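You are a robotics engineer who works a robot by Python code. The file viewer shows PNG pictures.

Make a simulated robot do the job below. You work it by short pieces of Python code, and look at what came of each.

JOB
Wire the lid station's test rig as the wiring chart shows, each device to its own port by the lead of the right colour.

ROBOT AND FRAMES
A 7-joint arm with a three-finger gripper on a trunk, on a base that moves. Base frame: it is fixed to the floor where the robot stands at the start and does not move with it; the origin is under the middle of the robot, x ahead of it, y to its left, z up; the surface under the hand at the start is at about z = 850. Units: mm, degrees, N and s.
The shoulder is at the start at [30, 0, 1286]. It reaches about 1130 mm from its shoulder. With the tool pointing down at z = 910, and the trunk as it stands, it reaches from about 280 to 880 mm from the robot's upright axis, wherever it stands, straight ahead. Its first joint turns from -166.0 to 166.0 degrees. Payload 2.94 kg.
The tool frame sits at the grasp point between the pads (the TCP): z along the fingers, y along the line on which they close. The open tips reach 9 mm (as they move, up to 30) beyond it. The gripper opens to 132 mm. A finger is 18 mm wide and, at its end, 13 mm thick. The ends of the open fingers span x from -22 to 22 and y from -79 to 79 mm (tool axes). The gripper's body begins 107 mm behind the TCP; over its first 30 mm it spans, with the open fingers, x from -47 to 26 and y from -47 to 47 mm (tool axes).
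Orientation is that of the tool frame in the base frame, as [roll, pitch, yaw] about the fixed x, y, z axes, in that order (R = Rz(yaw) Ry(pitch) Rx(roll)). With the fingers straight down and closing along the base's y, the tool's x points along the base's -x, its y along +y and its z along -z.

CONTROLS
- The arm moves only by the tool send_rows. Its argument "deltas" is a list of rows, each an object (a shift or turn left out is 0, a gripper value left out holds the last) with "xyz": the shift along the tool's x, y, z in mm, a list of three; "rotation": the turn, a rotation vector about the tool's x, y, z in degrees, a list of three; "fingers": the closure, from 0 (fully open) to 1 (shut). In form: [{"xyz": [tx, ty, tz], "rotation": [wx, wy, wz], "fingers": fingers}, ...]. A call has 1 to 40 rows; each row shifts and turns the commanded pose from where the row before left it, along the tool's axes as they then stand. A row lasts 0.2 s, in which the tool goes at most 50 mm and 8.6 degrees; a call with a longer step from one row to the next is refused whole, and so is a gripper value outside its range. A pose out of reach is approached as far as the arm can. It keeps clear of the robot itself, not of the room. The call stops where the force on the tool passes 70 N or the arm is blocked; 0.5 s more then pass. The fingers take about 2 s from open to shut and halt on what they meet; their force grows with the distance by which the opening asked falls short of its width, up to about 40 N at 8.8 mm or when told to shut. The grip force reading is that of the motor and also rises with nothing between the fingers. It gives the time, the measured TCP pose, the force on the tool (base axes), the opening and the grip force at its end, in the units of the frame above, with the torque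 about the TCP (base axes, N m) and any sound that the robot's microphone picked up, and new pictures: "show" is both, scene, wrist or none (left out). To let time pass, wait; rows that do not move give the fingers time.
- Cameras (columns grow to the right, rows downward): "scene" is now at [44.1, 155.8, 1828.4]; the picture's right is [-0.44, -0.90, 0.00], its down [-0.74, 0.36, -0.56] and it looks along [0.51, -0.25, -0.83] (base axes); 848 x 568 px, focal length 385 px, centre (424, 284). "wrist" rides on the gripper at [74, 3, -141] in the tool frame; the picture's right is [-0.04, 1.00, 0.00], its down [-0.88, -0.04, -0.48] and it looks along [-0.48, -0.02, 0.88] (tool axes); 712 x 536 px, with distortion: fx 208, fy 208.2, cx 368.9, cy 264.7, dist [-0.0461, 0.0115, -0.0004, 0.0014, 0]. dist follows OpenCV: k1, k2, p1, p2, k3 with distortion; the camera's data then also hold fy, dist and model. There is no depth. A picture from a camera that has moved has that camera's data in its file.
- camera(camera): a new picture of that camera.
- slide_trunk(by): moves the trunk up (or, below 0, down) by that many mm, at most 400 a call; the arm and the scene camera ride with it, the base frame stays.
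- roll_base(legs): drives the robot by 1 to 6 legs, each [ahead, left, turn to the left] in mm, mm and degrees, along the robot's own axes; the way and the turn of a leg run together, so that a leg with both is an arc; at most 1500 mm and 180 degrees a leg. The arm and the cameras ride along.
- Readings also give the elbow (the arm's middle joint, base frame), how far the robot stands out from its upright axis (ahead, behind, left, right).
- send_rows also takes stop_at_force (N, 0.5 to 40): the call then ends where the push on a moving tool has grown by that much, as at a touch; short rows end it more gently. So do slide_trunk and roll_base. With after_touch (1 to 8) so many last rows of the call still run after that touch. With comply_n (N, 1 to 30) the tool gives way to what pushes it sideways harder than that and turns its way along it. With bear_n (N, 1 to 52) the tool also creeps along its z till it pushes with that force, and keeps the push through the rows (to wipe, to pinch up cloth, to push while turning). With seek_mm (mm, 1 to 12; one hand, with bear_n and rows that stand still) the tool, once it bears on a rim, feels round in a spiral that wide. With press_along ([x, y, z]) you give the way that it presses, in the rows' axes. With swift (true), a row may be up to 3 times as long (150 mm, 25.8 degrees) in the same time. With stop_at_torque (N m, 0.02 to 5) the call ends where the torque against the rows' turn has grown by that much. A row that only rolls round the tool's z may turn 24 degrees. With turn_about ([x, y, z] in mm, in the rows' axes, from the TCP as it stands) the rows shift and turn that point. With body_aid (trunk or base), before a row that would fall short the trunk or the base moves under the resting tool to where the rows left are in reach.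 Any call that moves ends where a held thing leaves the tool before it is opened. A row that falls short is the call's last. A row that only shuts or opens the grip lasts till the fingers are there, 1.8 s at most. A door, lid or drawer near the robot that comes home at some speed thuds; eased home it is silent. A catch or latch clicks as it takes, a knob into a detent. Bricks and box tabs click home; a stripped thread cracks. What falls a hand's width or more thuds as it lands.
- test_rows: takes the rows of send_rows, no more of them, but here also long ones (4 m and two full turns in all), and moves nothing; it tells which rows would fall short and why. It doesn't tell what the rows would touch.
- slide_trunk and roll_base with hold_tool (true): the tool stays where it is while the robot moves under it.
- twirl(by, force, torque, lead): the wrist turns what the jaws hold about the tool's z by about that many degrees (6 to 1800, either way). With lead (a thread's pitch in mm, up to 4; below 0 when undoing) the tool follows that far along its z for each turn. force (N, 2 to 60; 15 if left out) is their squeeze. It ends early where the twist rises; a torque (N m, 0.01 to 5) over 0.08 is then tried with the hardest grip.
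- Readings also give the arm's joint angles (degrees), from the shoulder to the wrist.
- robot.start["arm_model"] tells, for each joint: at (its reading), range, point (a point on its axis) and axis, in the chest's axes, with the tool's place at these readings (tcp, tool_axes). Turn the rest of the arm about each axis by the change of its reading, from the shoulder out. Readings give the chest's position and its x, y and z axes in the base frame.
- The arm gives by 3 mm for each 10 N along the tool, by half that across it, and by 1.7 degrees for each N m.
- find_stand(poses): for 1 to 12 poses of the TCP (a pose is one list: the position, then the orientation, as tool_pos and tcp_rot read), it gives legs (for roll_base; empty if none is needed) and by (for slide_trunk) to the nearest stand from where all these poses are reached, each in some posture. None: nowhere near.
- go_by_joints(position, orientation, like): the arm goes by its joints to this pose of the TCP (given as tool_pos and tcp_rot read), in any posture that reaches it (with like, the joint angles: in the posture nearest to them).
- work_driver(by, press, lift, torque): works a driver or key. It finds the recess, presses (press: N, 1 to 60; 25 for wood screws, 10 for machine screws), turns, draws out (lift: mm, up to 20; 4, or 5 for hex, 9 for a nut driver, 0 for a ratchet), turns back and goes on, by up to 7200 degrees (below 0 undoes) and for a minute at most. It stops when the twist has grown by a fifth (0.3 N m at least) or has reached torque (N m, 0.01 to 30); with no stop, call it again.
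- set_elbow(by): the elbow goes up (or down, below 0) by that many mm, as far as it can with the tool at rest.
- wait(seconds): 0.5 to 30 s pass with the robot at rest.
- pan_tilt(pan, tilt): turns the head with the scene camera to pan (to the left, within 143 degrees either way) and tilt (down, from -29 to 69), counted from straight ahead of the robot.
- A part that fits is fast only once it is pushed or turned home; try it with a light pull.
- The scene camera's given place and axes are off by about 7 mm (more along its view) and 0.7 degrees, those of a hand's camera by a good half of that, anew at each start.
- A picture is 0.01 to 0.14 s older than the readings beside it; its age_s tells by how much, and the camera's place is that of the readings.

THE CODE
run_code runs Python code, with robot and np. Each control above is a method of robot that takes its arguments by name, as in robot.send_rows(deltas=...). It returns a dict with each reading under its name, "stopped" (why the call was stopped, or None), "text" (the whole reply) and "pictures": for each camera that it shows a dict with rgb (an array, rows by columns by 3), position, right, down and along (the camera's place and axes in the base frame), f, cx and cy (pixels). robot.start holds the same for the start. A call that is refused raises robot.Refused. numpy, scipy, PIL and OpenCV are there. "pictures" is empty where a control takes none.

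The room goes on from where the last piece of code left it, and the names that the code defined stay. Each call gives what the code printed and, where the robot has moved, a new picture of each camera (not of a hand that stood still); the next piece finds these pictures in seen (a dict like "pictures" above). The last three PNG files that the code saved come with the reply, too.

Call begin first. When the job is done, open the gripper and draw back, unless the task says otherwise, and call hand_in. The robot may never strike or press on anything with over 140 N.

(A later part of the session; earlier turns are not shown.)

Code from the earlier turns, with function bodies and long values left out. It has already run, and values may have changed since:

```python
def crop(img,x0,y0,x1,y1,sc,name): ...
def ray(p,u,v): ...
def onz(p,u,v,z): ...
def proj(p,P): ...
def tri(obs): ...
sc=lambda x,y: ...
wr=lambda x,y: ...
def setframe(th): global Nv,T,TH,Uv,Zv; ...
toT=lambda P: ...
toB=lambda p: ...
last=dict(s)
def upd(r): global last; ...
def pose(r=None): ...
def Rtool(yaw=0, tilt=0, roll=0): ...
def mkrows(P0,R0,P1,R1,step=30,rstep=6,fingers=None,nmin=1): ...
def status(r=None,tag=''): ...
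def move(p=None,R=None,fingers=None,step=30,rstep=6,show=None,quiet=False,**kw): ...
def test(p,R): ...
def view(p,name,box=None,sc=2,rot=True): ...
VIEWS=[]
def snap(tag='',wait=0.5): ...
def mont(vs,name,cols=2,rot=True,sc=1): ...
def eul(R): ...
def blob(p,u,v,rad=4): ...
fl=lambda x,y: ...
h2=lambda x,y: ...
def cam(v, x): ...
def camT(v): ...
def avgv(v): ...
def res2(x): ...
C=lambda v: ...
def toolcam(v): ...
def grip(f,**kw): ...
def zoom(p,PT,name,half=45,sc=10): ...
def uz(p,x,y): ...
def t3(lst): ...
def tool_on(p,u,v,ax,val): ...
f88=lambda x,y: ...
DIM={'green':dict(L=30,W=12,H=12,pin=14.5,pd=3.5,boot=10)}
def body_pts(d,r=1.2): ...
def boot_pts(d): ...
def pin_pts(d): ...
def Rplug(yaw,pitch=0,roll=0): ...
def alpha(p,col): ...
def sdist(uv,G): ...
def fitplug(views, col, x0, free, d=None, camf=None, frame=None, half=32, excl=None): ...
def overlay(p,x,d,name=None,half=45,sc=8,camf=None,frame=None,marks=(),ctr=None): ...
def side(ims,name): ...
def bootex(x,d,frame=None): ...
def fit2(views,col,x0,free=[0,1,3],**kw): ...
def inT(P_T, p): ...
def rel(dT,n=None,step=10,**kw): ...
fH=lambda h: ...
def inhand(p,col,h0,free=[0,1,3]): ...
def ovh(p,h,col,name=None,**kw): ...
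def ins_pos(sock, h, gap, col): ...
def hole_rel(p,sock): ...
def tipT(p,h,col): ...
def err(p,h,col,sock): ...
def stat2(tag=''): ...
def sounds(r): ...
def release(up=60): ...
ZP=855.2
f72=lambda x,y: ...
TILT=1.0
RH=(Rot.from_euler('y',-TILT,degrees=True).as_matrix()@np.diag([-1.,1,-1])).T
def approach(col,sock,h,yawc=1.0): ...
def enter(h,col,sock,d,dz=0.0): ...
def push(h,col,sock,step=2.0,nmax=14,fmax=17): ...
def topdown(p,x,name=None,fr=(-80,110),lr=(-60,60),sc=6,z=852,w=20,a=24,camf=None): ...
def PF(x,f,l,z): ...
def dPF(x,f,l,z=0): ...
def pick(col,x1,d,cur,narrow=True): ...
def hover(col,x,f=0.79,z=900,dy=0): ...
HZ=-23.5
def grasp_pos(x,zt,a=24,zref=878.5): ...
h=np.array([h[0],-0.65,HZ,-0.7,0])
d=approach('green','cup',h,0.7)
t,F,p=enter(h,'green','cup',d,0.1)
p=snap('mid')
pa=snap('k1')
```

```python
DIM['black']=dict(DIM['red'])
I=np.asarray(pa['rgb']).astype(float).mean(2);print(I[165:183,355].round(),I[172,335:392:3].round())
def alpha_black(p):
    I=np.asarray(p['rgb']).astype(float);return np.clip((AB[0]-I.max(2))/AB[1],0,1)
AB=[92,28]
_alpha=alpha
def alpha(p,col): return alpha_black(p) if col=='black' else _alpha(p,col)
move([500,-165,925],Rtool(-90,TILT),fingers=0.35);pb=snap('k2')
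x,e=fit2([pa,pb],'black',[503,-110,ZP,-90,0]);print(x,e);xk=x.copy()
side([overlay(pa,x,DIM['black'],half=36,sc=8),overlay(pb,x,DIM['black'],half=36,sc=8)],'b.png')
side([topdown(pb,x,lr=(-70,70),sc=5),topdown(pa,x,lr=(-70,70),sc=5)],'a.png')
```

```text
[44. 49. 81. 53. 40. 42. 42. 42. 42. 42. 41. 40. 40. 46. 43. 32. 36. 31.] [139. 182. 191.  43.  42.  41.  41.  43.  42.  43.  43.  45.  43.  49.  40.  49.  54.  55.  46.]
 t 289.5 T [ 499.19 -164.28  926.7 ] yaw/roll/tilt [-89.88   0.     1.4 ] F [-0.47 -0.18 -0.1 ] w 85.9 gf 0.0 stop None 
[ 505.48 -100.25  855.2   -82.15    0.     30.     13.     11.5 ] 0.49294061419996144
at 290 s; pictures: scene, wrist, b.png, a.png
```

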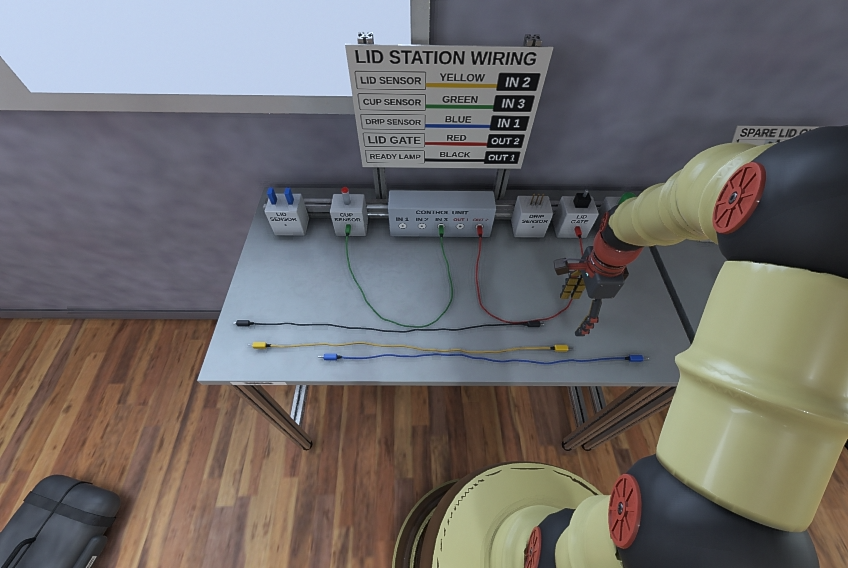

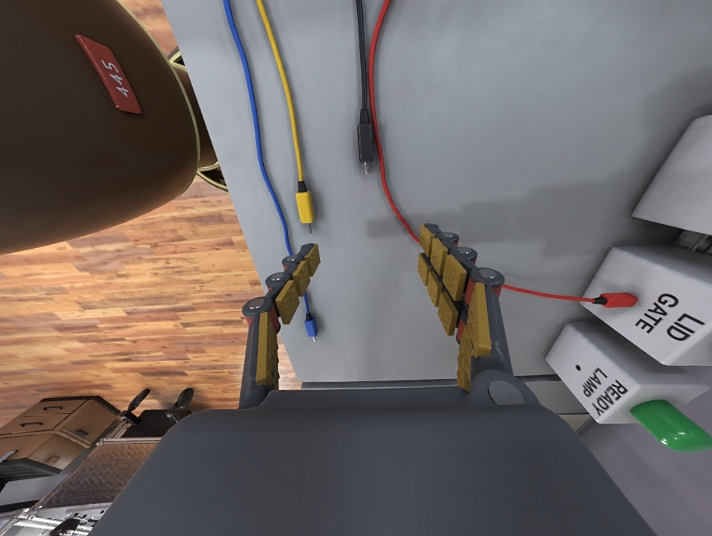

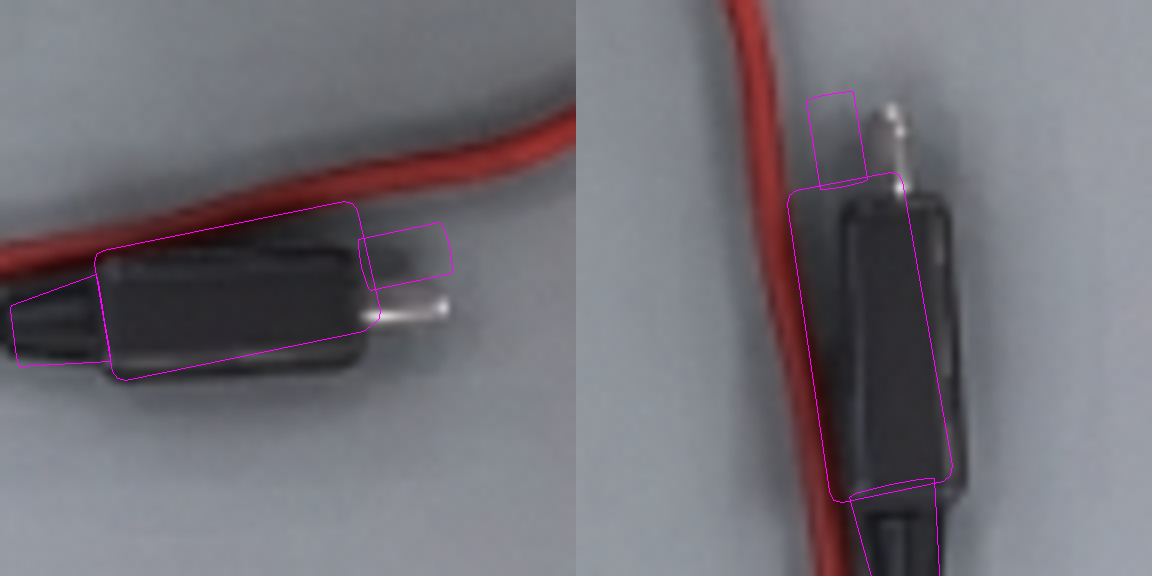

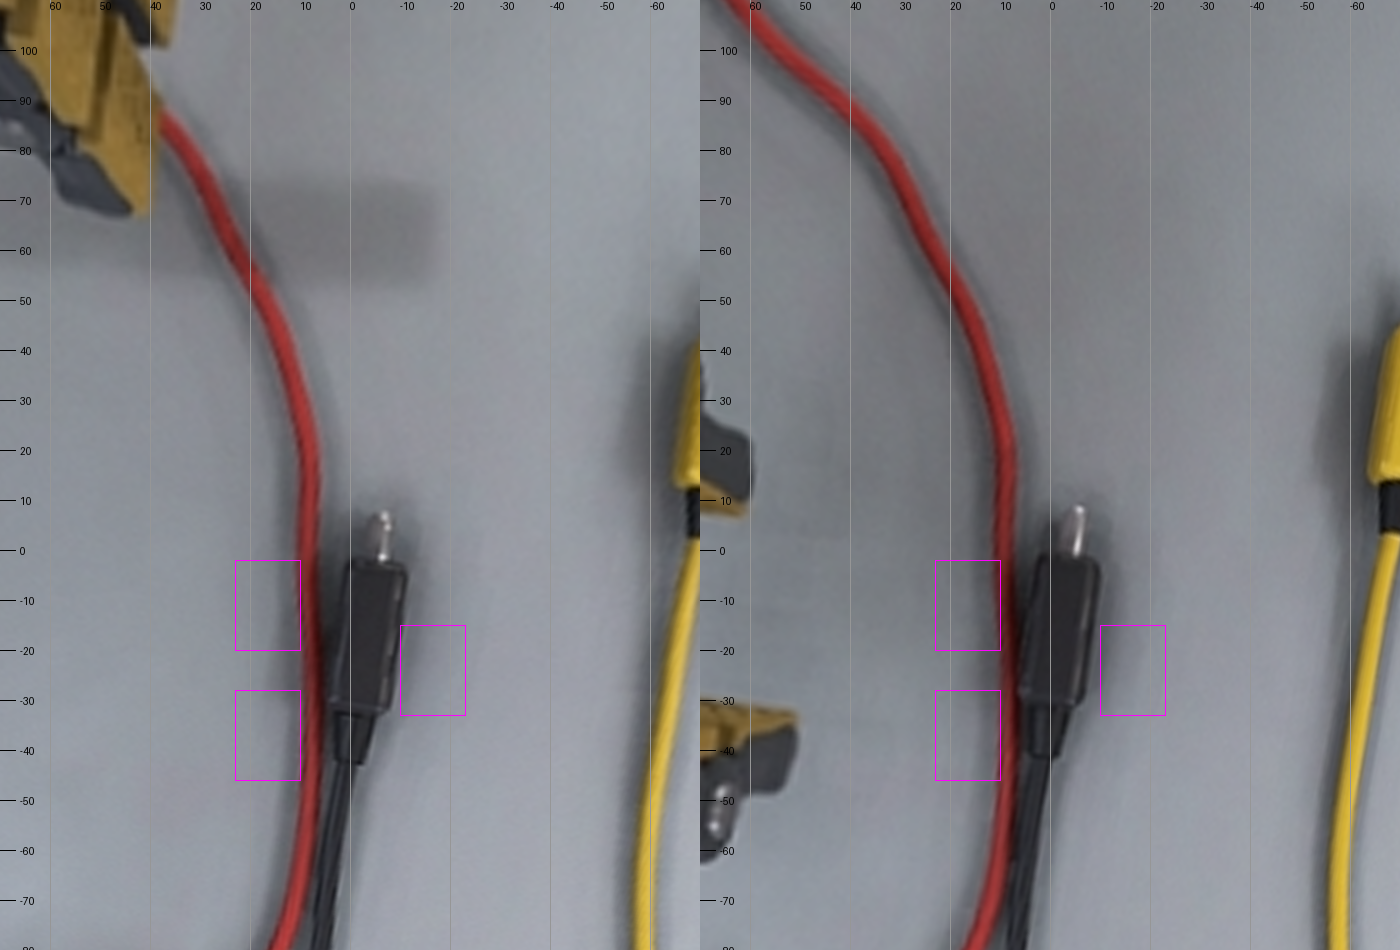

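```python
AB=[68,18]
xb_=[501,-98,ZP,-90,0]
x,e=fit2([pa,pb],'black',xb_);print(x,e)
side([overlay(pa,x,DIM['black'],half=36,sc=8),overlay(pb,x,DIM['black'],half=36,sc=8)],'b.png')
grip(0.86)
move(PF(xk,38,-19,888),Rtool(xk[3],TILT),step=12)
r=rel([0,0,-13],n=18,stop_at_force=3);status()
if pose()[0][2]<880.8:
    rel([0,0,0.8]);r=rel(dPF(xk,0,52),n=16,stop_at_force=6);status();p1=snap('k3')
    rel(dPF(xk,0,-25),n=6);rel([0,0,40]);
    p2=snap('k4');x,e=fit2([p2],'black',x[:5]);print(x,e);side([topdown(p1,x,lr=(-50,90),sc=5),topdown(p2,x,lr=(-50,90),sc=5)],'a.png')
```

```text
[504.22 -98.15 855.2  -85.09   0.    30.    13.    11.5 ] 0.3962614737345033
 t 292.6 T [ 491.48 -138.63  887.8 ] yaw/roll/tilt [-82.59  -0.3    1.1 ] F [-0.42  0.26 -0.9 ] w 18.1 gf 0.1 stop None 
 t 296.3 T [ 492.11 -139.14  878.  ] yaw/roll/tilt [-82.58   0.     0.9 ] F [-0.34 -0.24  1.4 ] w 18.1 gf 0.0 stop stopped in row 16: the force on the tool changed by as much as was asked; the commanded pose now lies on the row's line, as far along as the tool got 
 t 300.1 T [ 542.39 -132.7   879.8 ] yaw/roll/tilt [-82.59  -0.2    0.9 ] F [-0.76 -1.37  3.2 ] w 18.1 gf 0.1 stop None 
[503.64 -98.11 855.2  -85.11   0.    30.    13.    11.5 ] 0.3348361853480593
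at 304 s; pictures: scene, wrist, b.png, a.png
```

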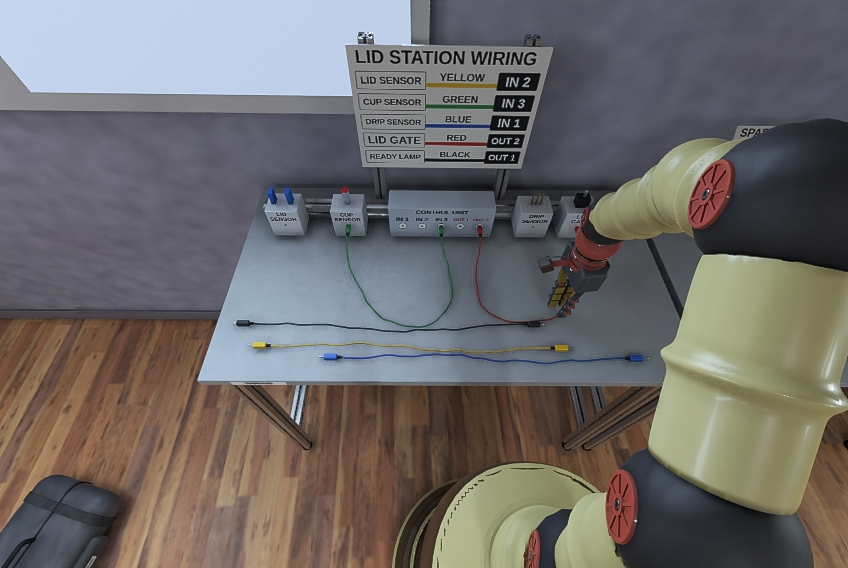

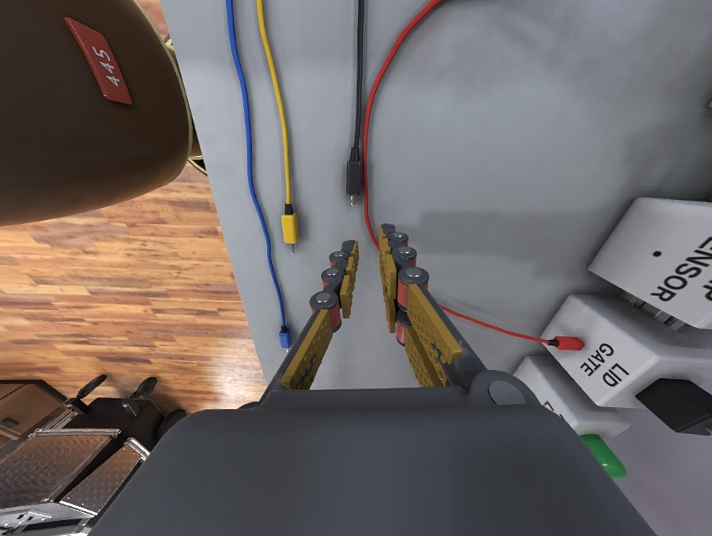

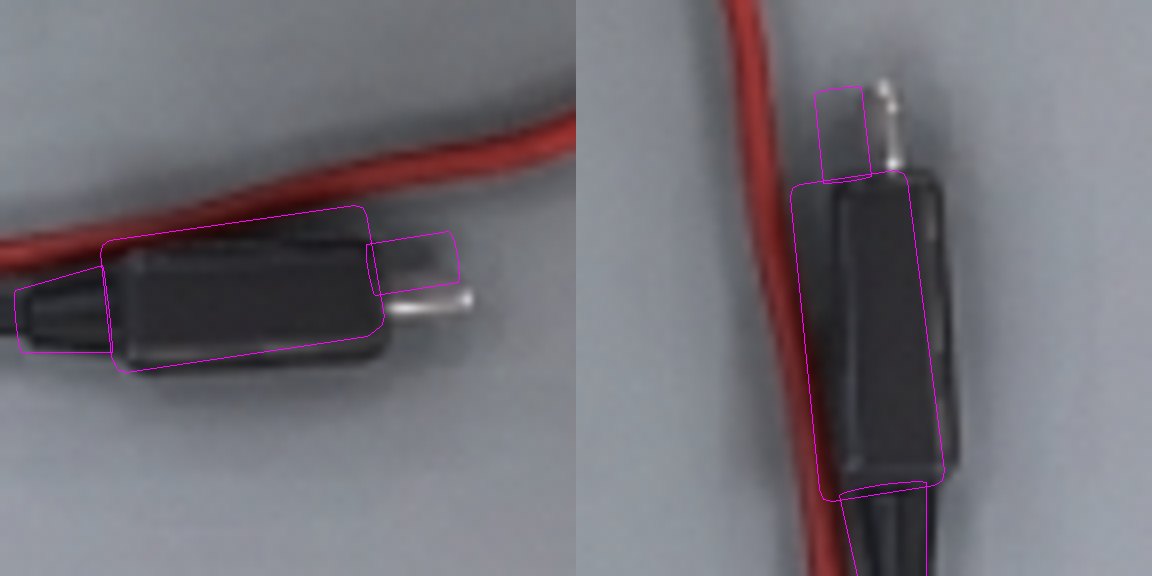

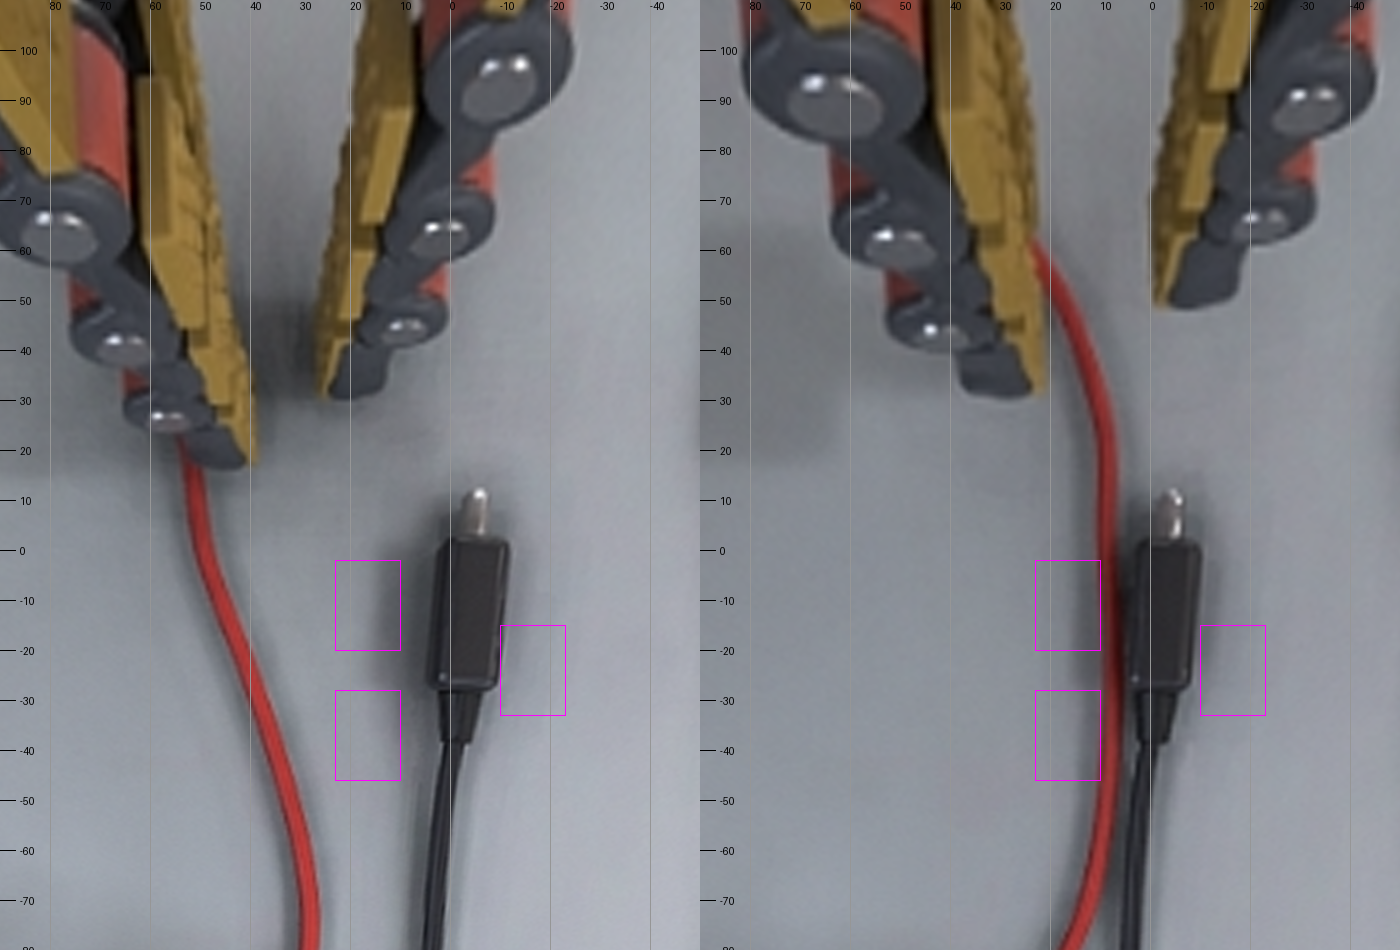

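```python
x,e=fit2([p1],'black',[500.5,-99.5,ZP,-90,0]);print(x,e)
xm=np.array([500.3,-99.6,ZP,-89.8,0])
side([overlay(q,xm,DIM['black'],half=32,sc=8) for q in(p1,p2,pb)],'a.png')
topdown(p2,xm,'b.png',lr=(-50,60),sc=5)
```

```text
[500.58 -98.49 855.2  -89.4    0.    30.    13.    11.5 ] 0.4473158941533597
at 304 s; pictures: a.png, b.png
```

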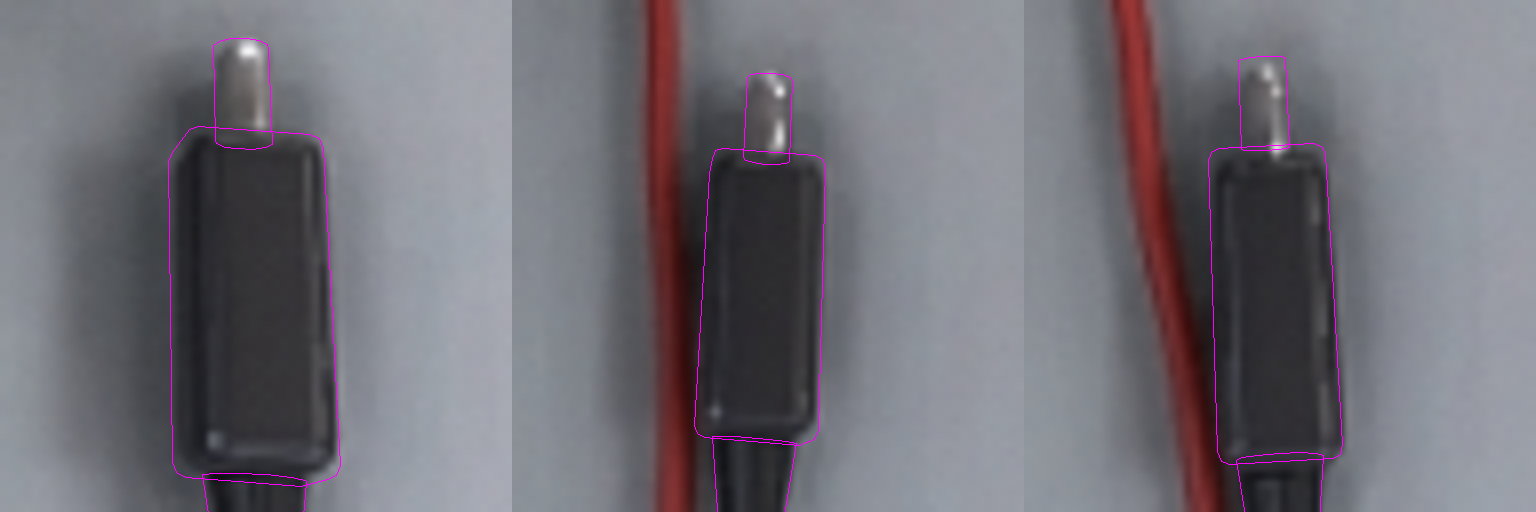

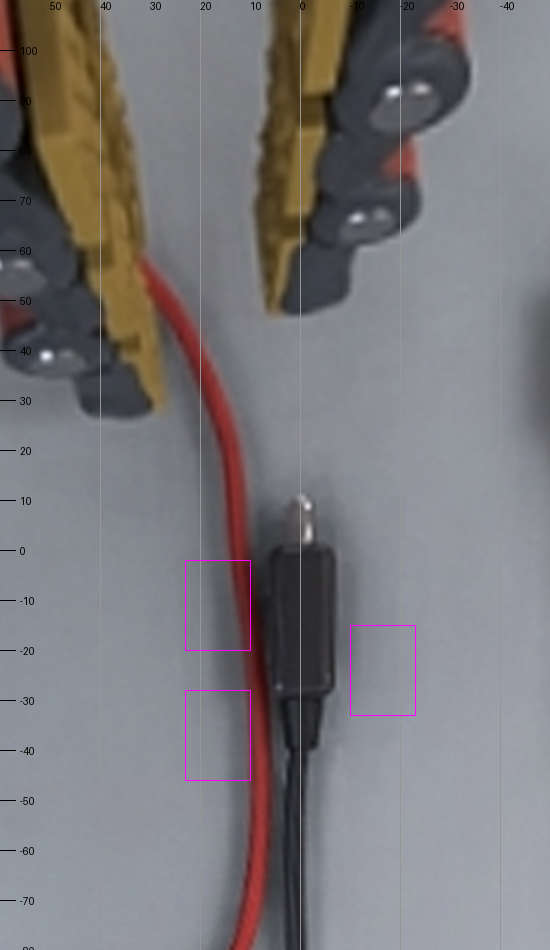

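```python
xm=np.array([500.3,-99.3,ZP,-89.8,0])
grip(0.83)
move(PF(xm,38,-16,888),Rtool(xm[3],TILT),step=12)
r=rel([0,0,-13],n=18,stop_at_force=3);status()
if pose()[0][2]<881:
    rel([0,0,1.0]);q=snap('k5');cur=toT(avgv(q)['P']);d=PF(xm,34,0.7,cur[2])-cur
    r=rel(d,n=8,stop_at_force=6);status();q=snap('k6');cur=toT(avgv(q)['P']);d=PF(xm,10,0.7,cur[2])-cur;print(d)
    r=rel(d,n=10,stop_at_force=6);status();q2=snap('k7');print(last['mean force'])
    side([overlay(q,xm,DIM['black'],half=45,sc=8),overlay(q2,xm,DIM['black'],half=45,sc=8)],'a.png')
```

```text
t 306.0 T [ 485.02 -136.63  888.9 ] yaw/roll/tilt [-89.58   0.1    0.9 ] F [-0.3   1.06 -0.6 ] w 22.2 gf 0.0 stop None 
 t 309.8 T [ 484.94 -137.52  879.7 ] yaw/roll/tilt [-89.58   0.1    0.9 ] F [-0.54  0.01  1.  ] w 22.2 gf 0.1 stop stopped in row 17: the force on the tool changed by as much as was asked; the commanded pose now lies on the row's line, as far along as the tool got 
 t 312.7 T [ 500.35 -132.72  880.1 ] yaw/roll/tilt [-89.58   0.1    0.9 ] F [-0.6  -0.12  0.9 ] w 22.2 gf 0.0 stop None 
[ 0.34 23.42  0.  ]
 t 315.6 T [ 500.73 -109.4   881.6 ] yaw/roll/tilt [-89.58   0.1    1.  ] F [-0.54  0.01  1.7 ] w 22.2 gf 0.2 stop None 
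[-0.11, -0.67, 1.72]
at 316 s; pictures: scene, wrist, a.png
```

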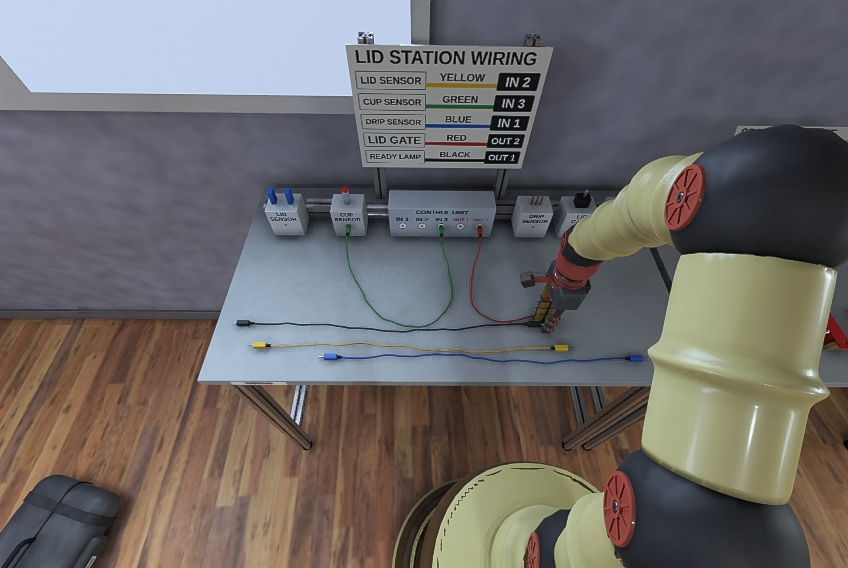

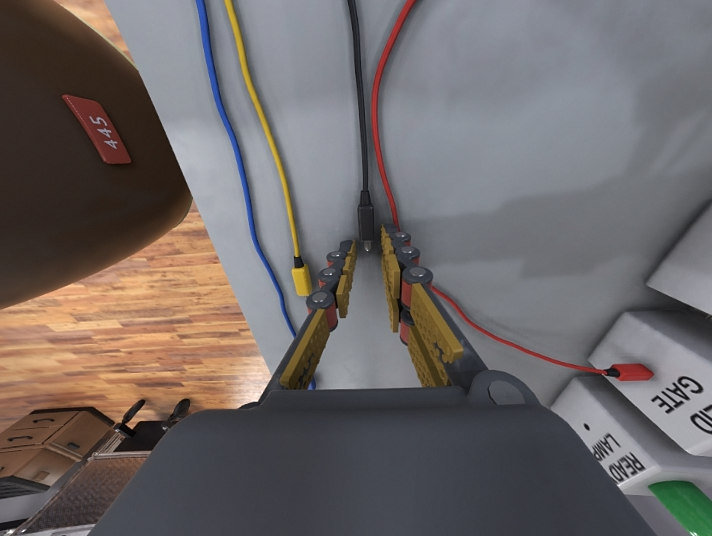

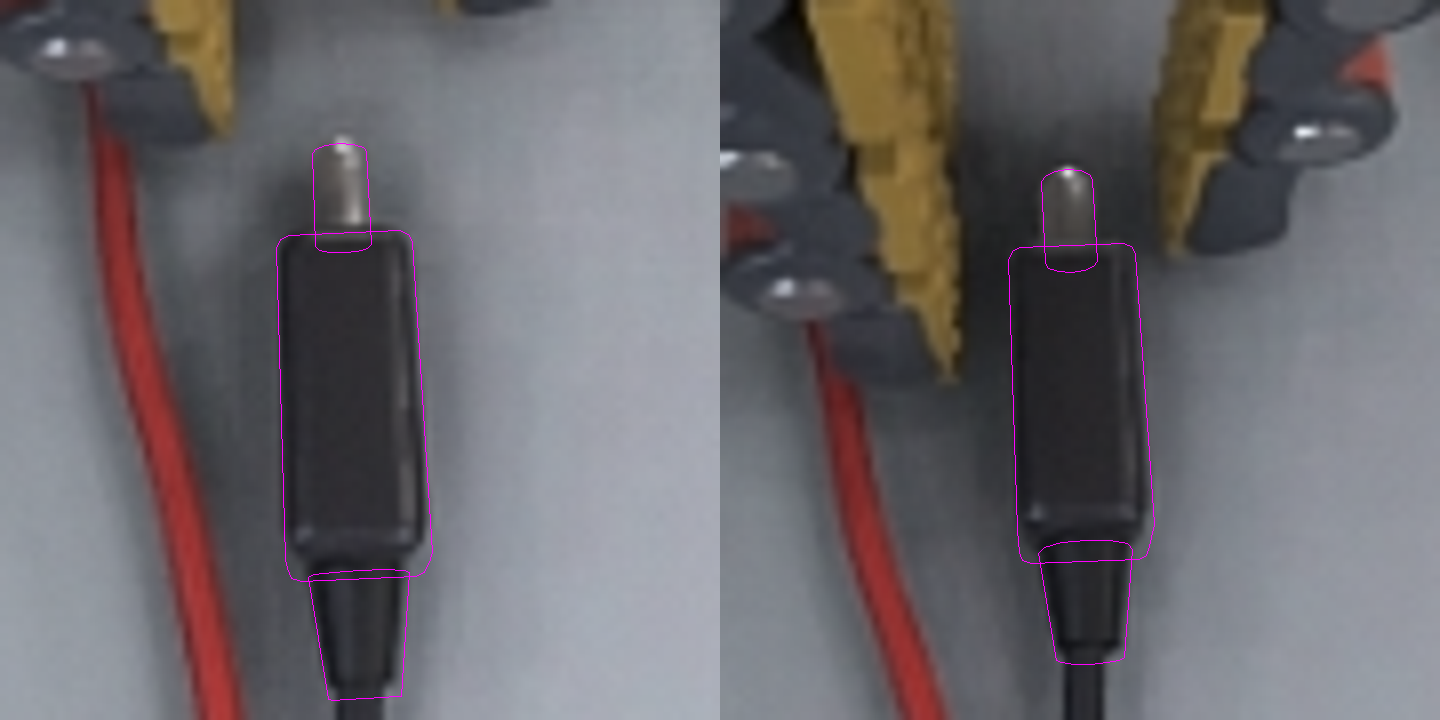

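```python
rel(dPF(xm,0,-1.5,-1.2),n=3);q=snap('k8');status();print(last['mean force'])
cur=toT(avgv(q)['P']);d=grasp_pos(xm,cur[2])-cur+dPF(xm,0,0);print(d)
r=rel(d,n=14,stop_at_force=6);status();q2=snap('k9');print(last['mean force'])
side([overlay(q,xm,DIM['black'],half=45,sc=8),overlay(q2,xm,DIM['black'],half=45,sc=8)],'a.png')
```

```text
t 317.3 T [ 500.27 -109.58  878.9 ] yaw/roll/tilt [-89.58   0.1    0.9 ] F [ 0.14 -0.91  1.4 ] w 22.2 gf 0.1 stop None 
[-0.12, -0.52, 1.86]
[-0.41 34.69  0.  ]
 t 320.5 T [498.36 -74.28 879.6 ] yaw/roll/tilt [-89.58   0.1    1.  ] F [ 0.68 -0.92  0.9 ] w 22.2 gf 0.1 stop None 
[-0.1, -0.87, 1.42]
at 321 s; pictures: scene, wrist, a.png
```

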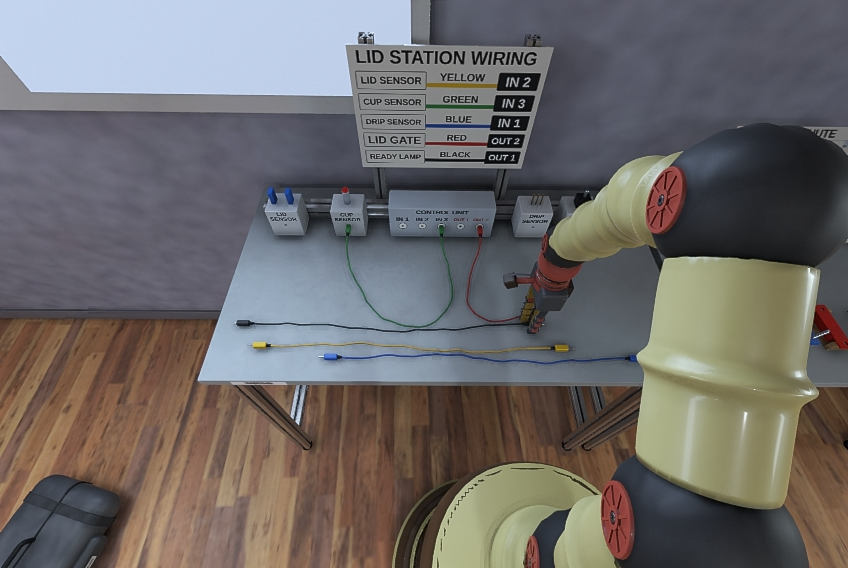

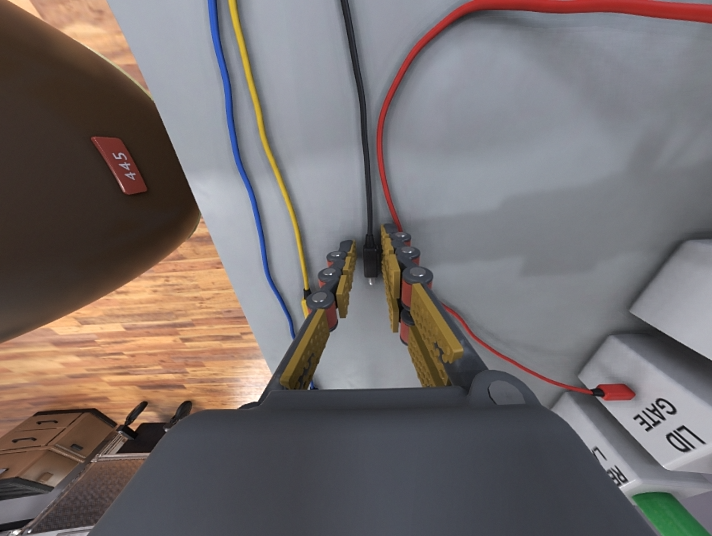

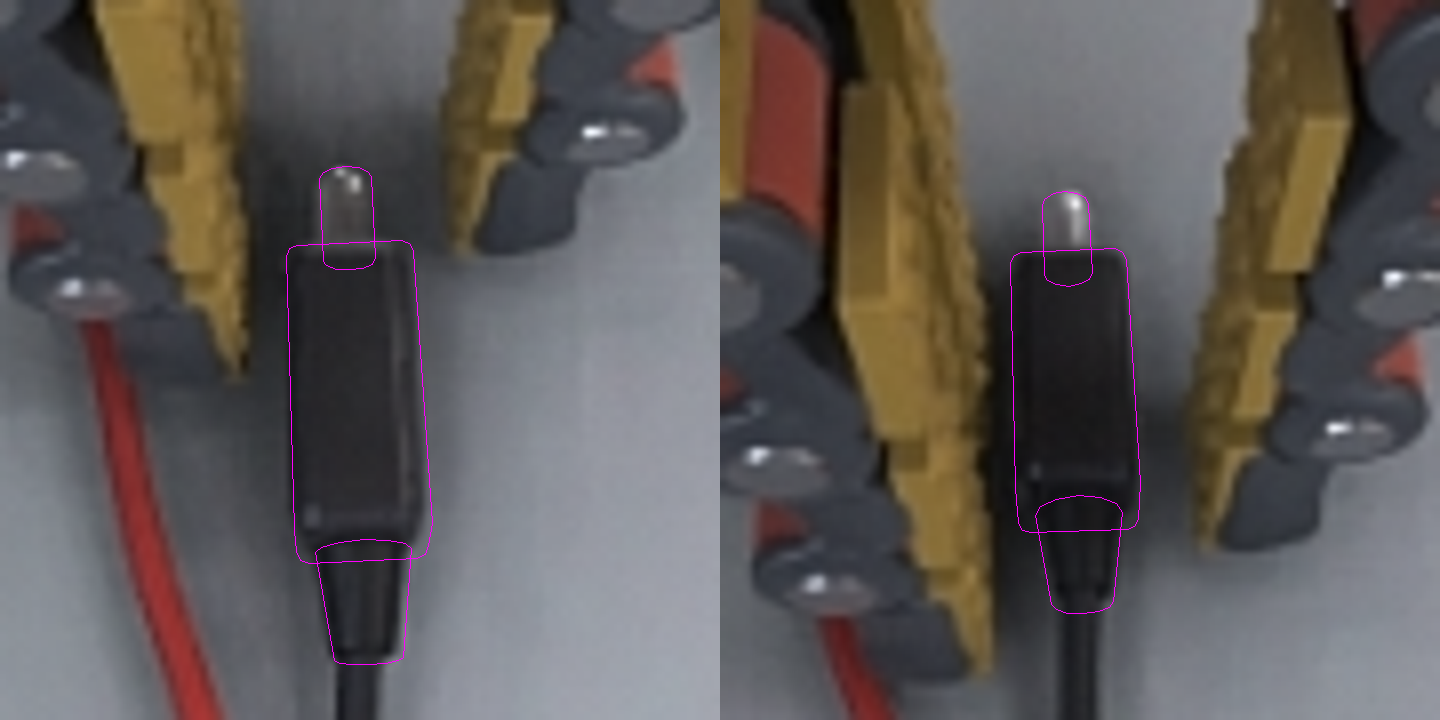

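```python
grip(0.872);q=snap('k10');status();print(last['mean force'])
r=rel([0,0,-4],n=8,stop_at_force=3);p0=snap('pre');status();print(last['mean force'])
hh=RH.T@inT(xm[:3],p0);print(hh)
grip(1.0);p=snap('held',1.0);status();print(last['mean force'])
rel([0,0,8],step=2);print('w',last['grip_width'])
if last['grip_width']>10: rel([0,0,32],step=8)
p2=snap('lift');status()
h=np.array([hh[0],-0.7,hh[2],-0.8,0])
side([overlay(p0,xm,DIM['black'],half=32,sc=8),ovh(p,h,'black',half=32,sc=8),ovh(p2,h,'black',half=32,sc=8)],'a.png')
```

```text
t 322.2 T [498.27 -73.77 879.2 ] yaw/roll/tilt [-89.58   0.1    0.9 ] F [-0.06 -0.13  0.1 ] w 17.1 gf 0.0 stop None 
[-0.21, 0.33, 0.84]
 t 323.8 T [498.45 -72.85 878.7 ] yaw/roll/tilt [-89.58   0.1    0.9 ] F [0.21 0.83 2.  ] w 17.1 gf 0.0 stop None 
[0.09, 0.5, 2.09]
[ 25.85   0.81 -23.83]
 t 325.8 T [499.59 -74.12 880.1 ] yaw/roll/tilt [-89.58   0.1    0.9 ] F [ 0.49  0.94 -0.4 ] w 12.7 gf 39.4 stop None 
[0.17, 0.07, 0.16]
w 12.7
 t 328.8 T [498.24 -73.68 917.7 ] yaw/roll/tilt [-89.58   0.1    0.9 ] F [0.62 0.35 0.4 ] w 12.7 gf 40.2 stop None
at 329 s; pictures: scene, wrist, a.png
```

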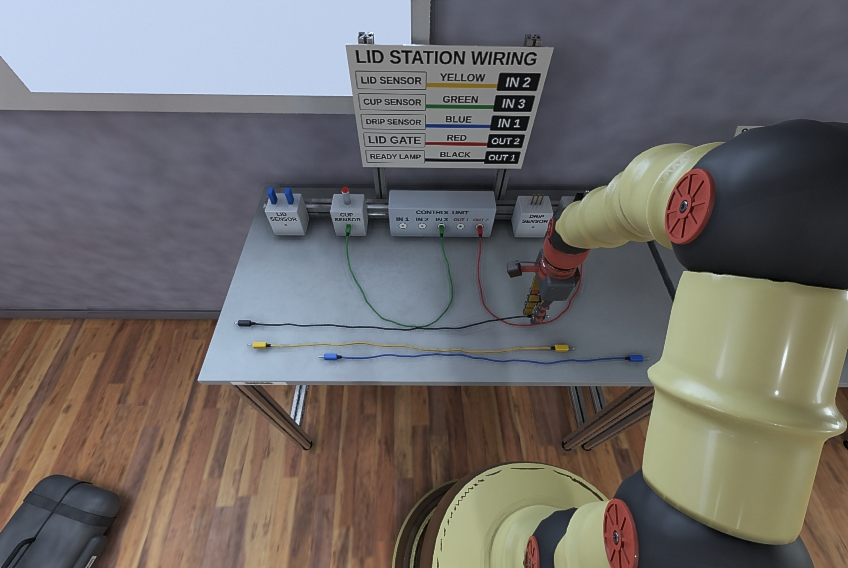

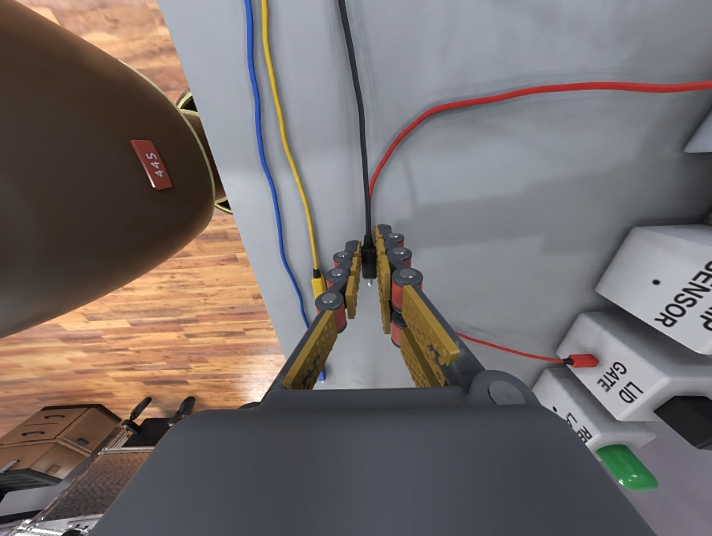

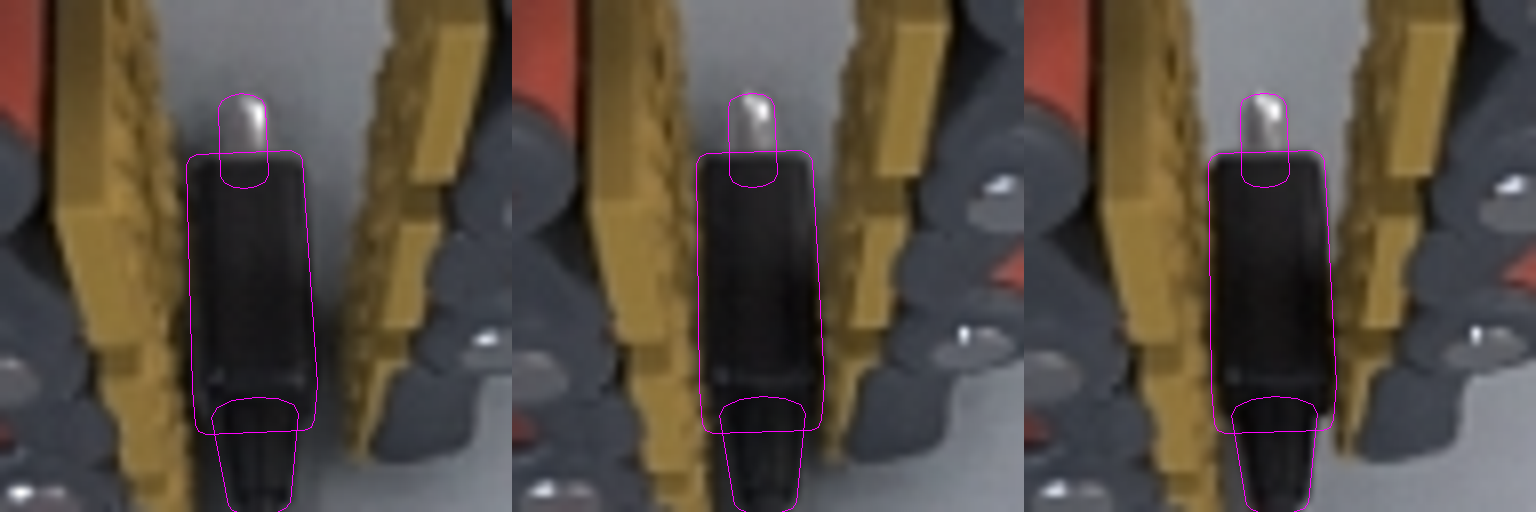

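```python
h=np.array([25.6,-0.7,-23.6,-0.8,0])
r=move([480,-250,930],Rtool(-90,TILT),step=15,stop_at_force=5)
r=move([475,-420,930],Rtool(-90,TILT),step=15,stop_at_force=5)
p=snap('drag');print(last['mean force'])
S=robot.camera(camera='scene')['pictures']['scene'];view(S,'a.png',(230,200,730,400),3,False)
```

```text
t 336.9 T [ 480.8  -250.37  930.8 ] yaw/roll/tilt [-89.58   0.1    0.9 ] F [0.3  0.33 0.2 ] w 12.7 gf 39.9 stop None 
 t 344.1 T [ 473.74 -420.35  930.7 ] yaw/roll/tilt [-89.88  -0.1    1.  ] F [-0.41 -0.05 -1.5 ] w 12.7 gf 39.1 stop None 
[0.15, 0.22, -0.28]
at 345 s; pictures: scene, wrist, a.png
```

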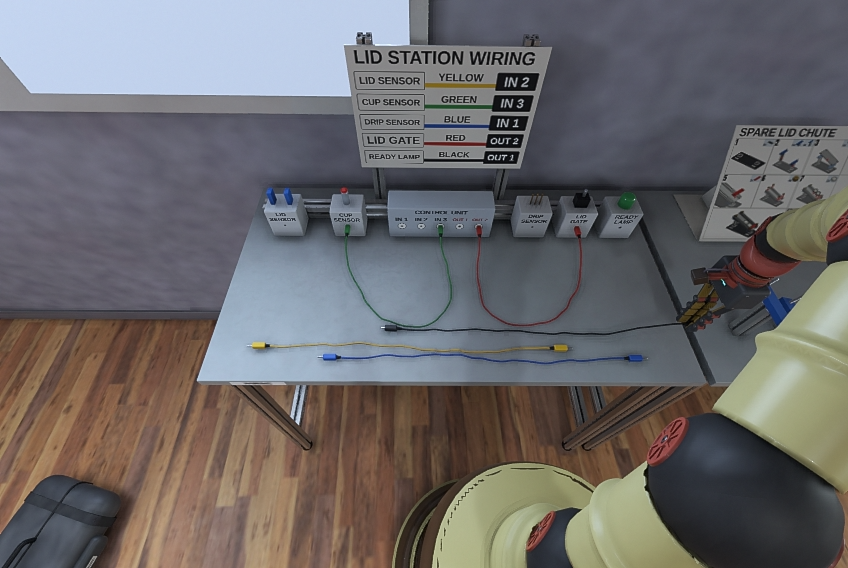

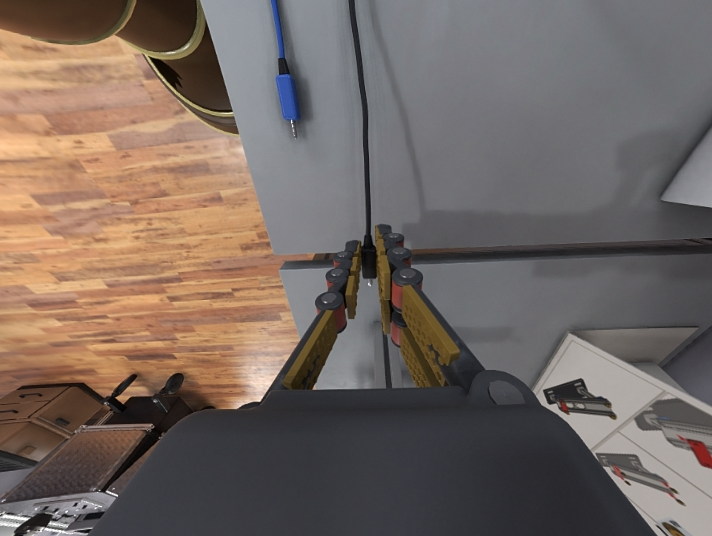

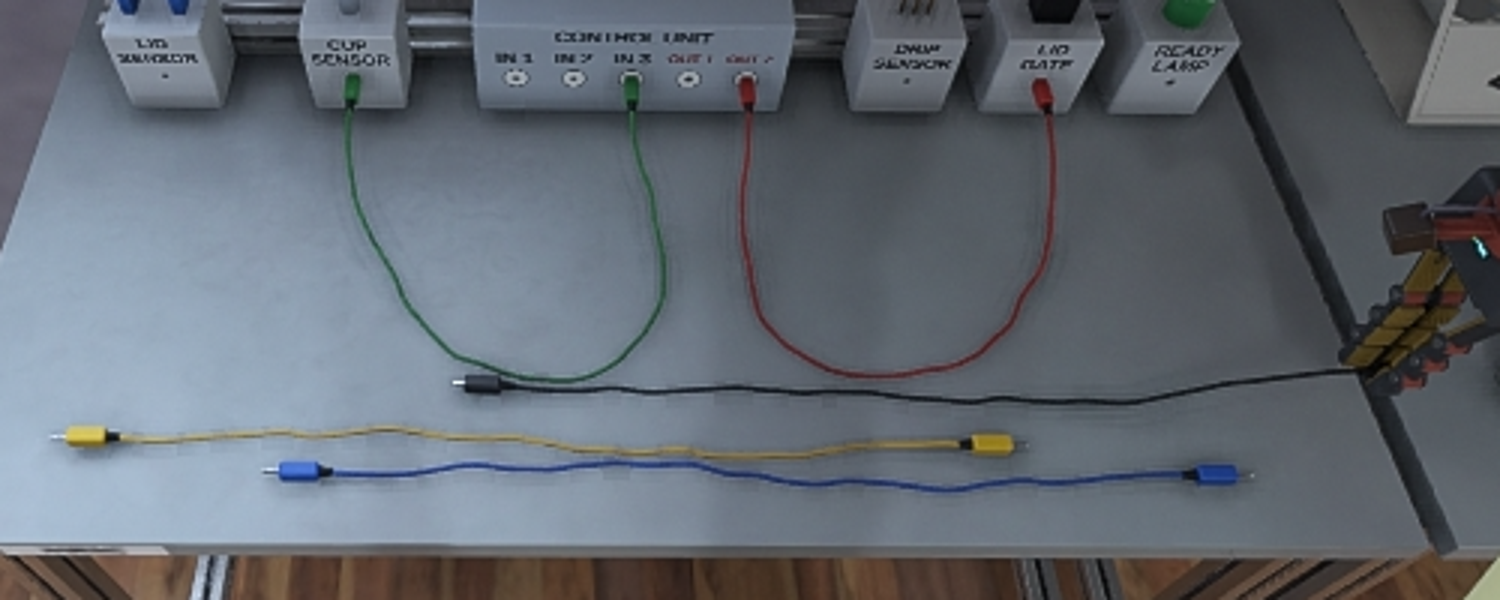

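```python
r=move([560,-440,925],Rtool(-60,TILT),step=15,rstep=5)
r=move([660,-420,925],Rtool(-20,TILT),step=15,rstep=5)
r=move([690,-360,925],Rtool(0.8,TILT),step=15,rstep=5)
d=approach('black','lamp',h,0.8)
```

```text
t 346.2 T [ 561.04 -440.2   925.6 ] yaw/roll/tilt [-59.98   0.2    0.9 ] F [ 0.91 -0.4  -0.5 ] w 12.9 gf 40.2 stop None 
 t 348.3 T [ 660.28 -419.8   925.6 ] yaw/roll/tilt [-20.28   0.1    1.  ] F [ 0.6   0.66 -0.4 ] w 12.9 gf 39.9 stop None 
 t 349.8 T [ 688.63 -360.2   922.1 ] yaw/roll/tilt [1.02 0.   1.1 ] F [0.5  0.09 0.  ] w 12.9 gf 39.5 stop None 
 t 351.0 T [ 716.24 -358.92  918.5 ] yaw/roll/tilt [1.02 0.   1.1 ] F [ 0.07 -0.19 -0.2 ] w 12.9 gf 39.7 stop None 
F [-0.41  0.    0.14]
hole [ 779.65 -358.72  894.82] map [ 779.65 -359.24  893.59] blob [371.14 307.36 139.67  29.  ] hole-tip [28.11  0.76  0.5 ]
 t 353.2 T [ 737.49 -358.93  919.4 ] yaw/roll/tilt [ 0.92 -0.1   1.1 ] F [-0.9  -0.46 -0.2 ] w 12.9 gf 39.8 stop None 
hole [ 779.65 -358.73  893.94] map [ 779.65 -359.24  893.59] blob [369.81 289.38 104.33  29.  ] hole-tip [ 7.02  0.04 -1.17]
at 353 s; pictures: scene, wrist, a.png
```

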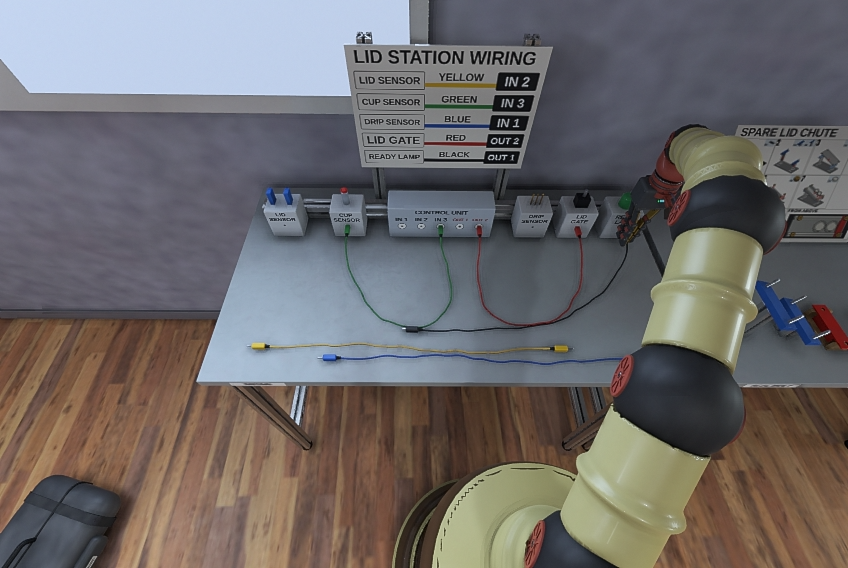

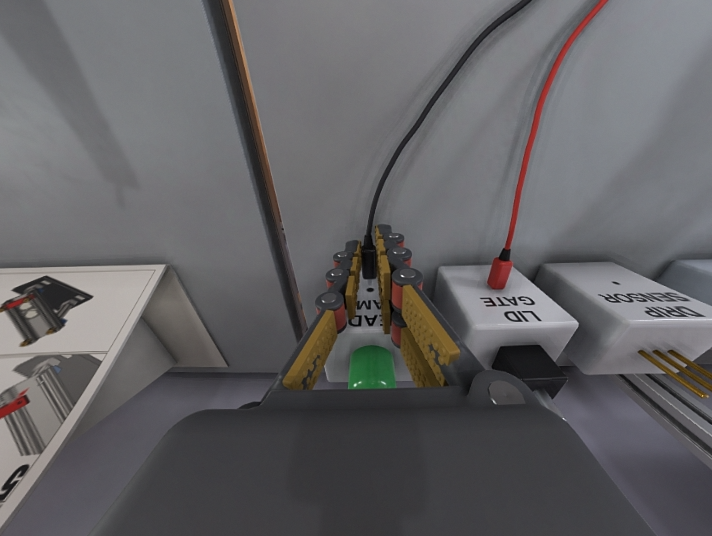

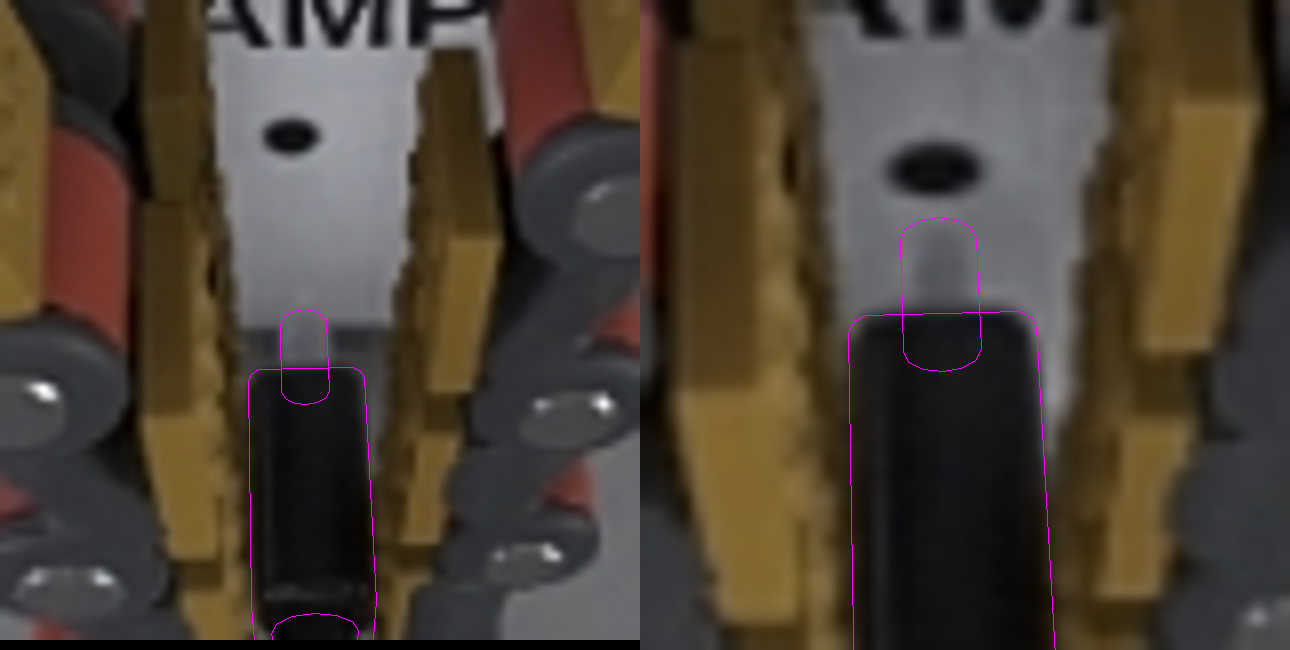

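```python
t,F,p=enter(h,'black','lamp',d,-1.0)
if -F[0]<7: p,ok=push(h,'black','lamp');print(ok)
view(p,'b.png',(338,245,398,305),14)
```

```text
[]
entered [1.71 1.41 0.14] F [-3.02 -0.06  0.98]
depth/off [ 3.42  1.   -0.75] F [-5.28  0.58 -0.37] w 12.9 []
depth/off [4.39 0.54 0.45] F [-9.17  0.93  1.6 ] w 12.9 []
depth/off [4.74 1.37 0.17] F [-11.46   0.71   2.31] w 12.9 []
depth/off [ 7.94  1.05 -0.21] F [-7.62  0.74 -0.41] w 12.9 ['heard: snap']
depth/off [9.02 1.69 0.3 ] F [-10.43   0.77   0.41] w 12.9 []
depth/off [9.86 1.82 0.66] F [-14.75   1.01   1.76] w 12.9 []
True
at 363 s; pictures: scene, wrist, b.png
```

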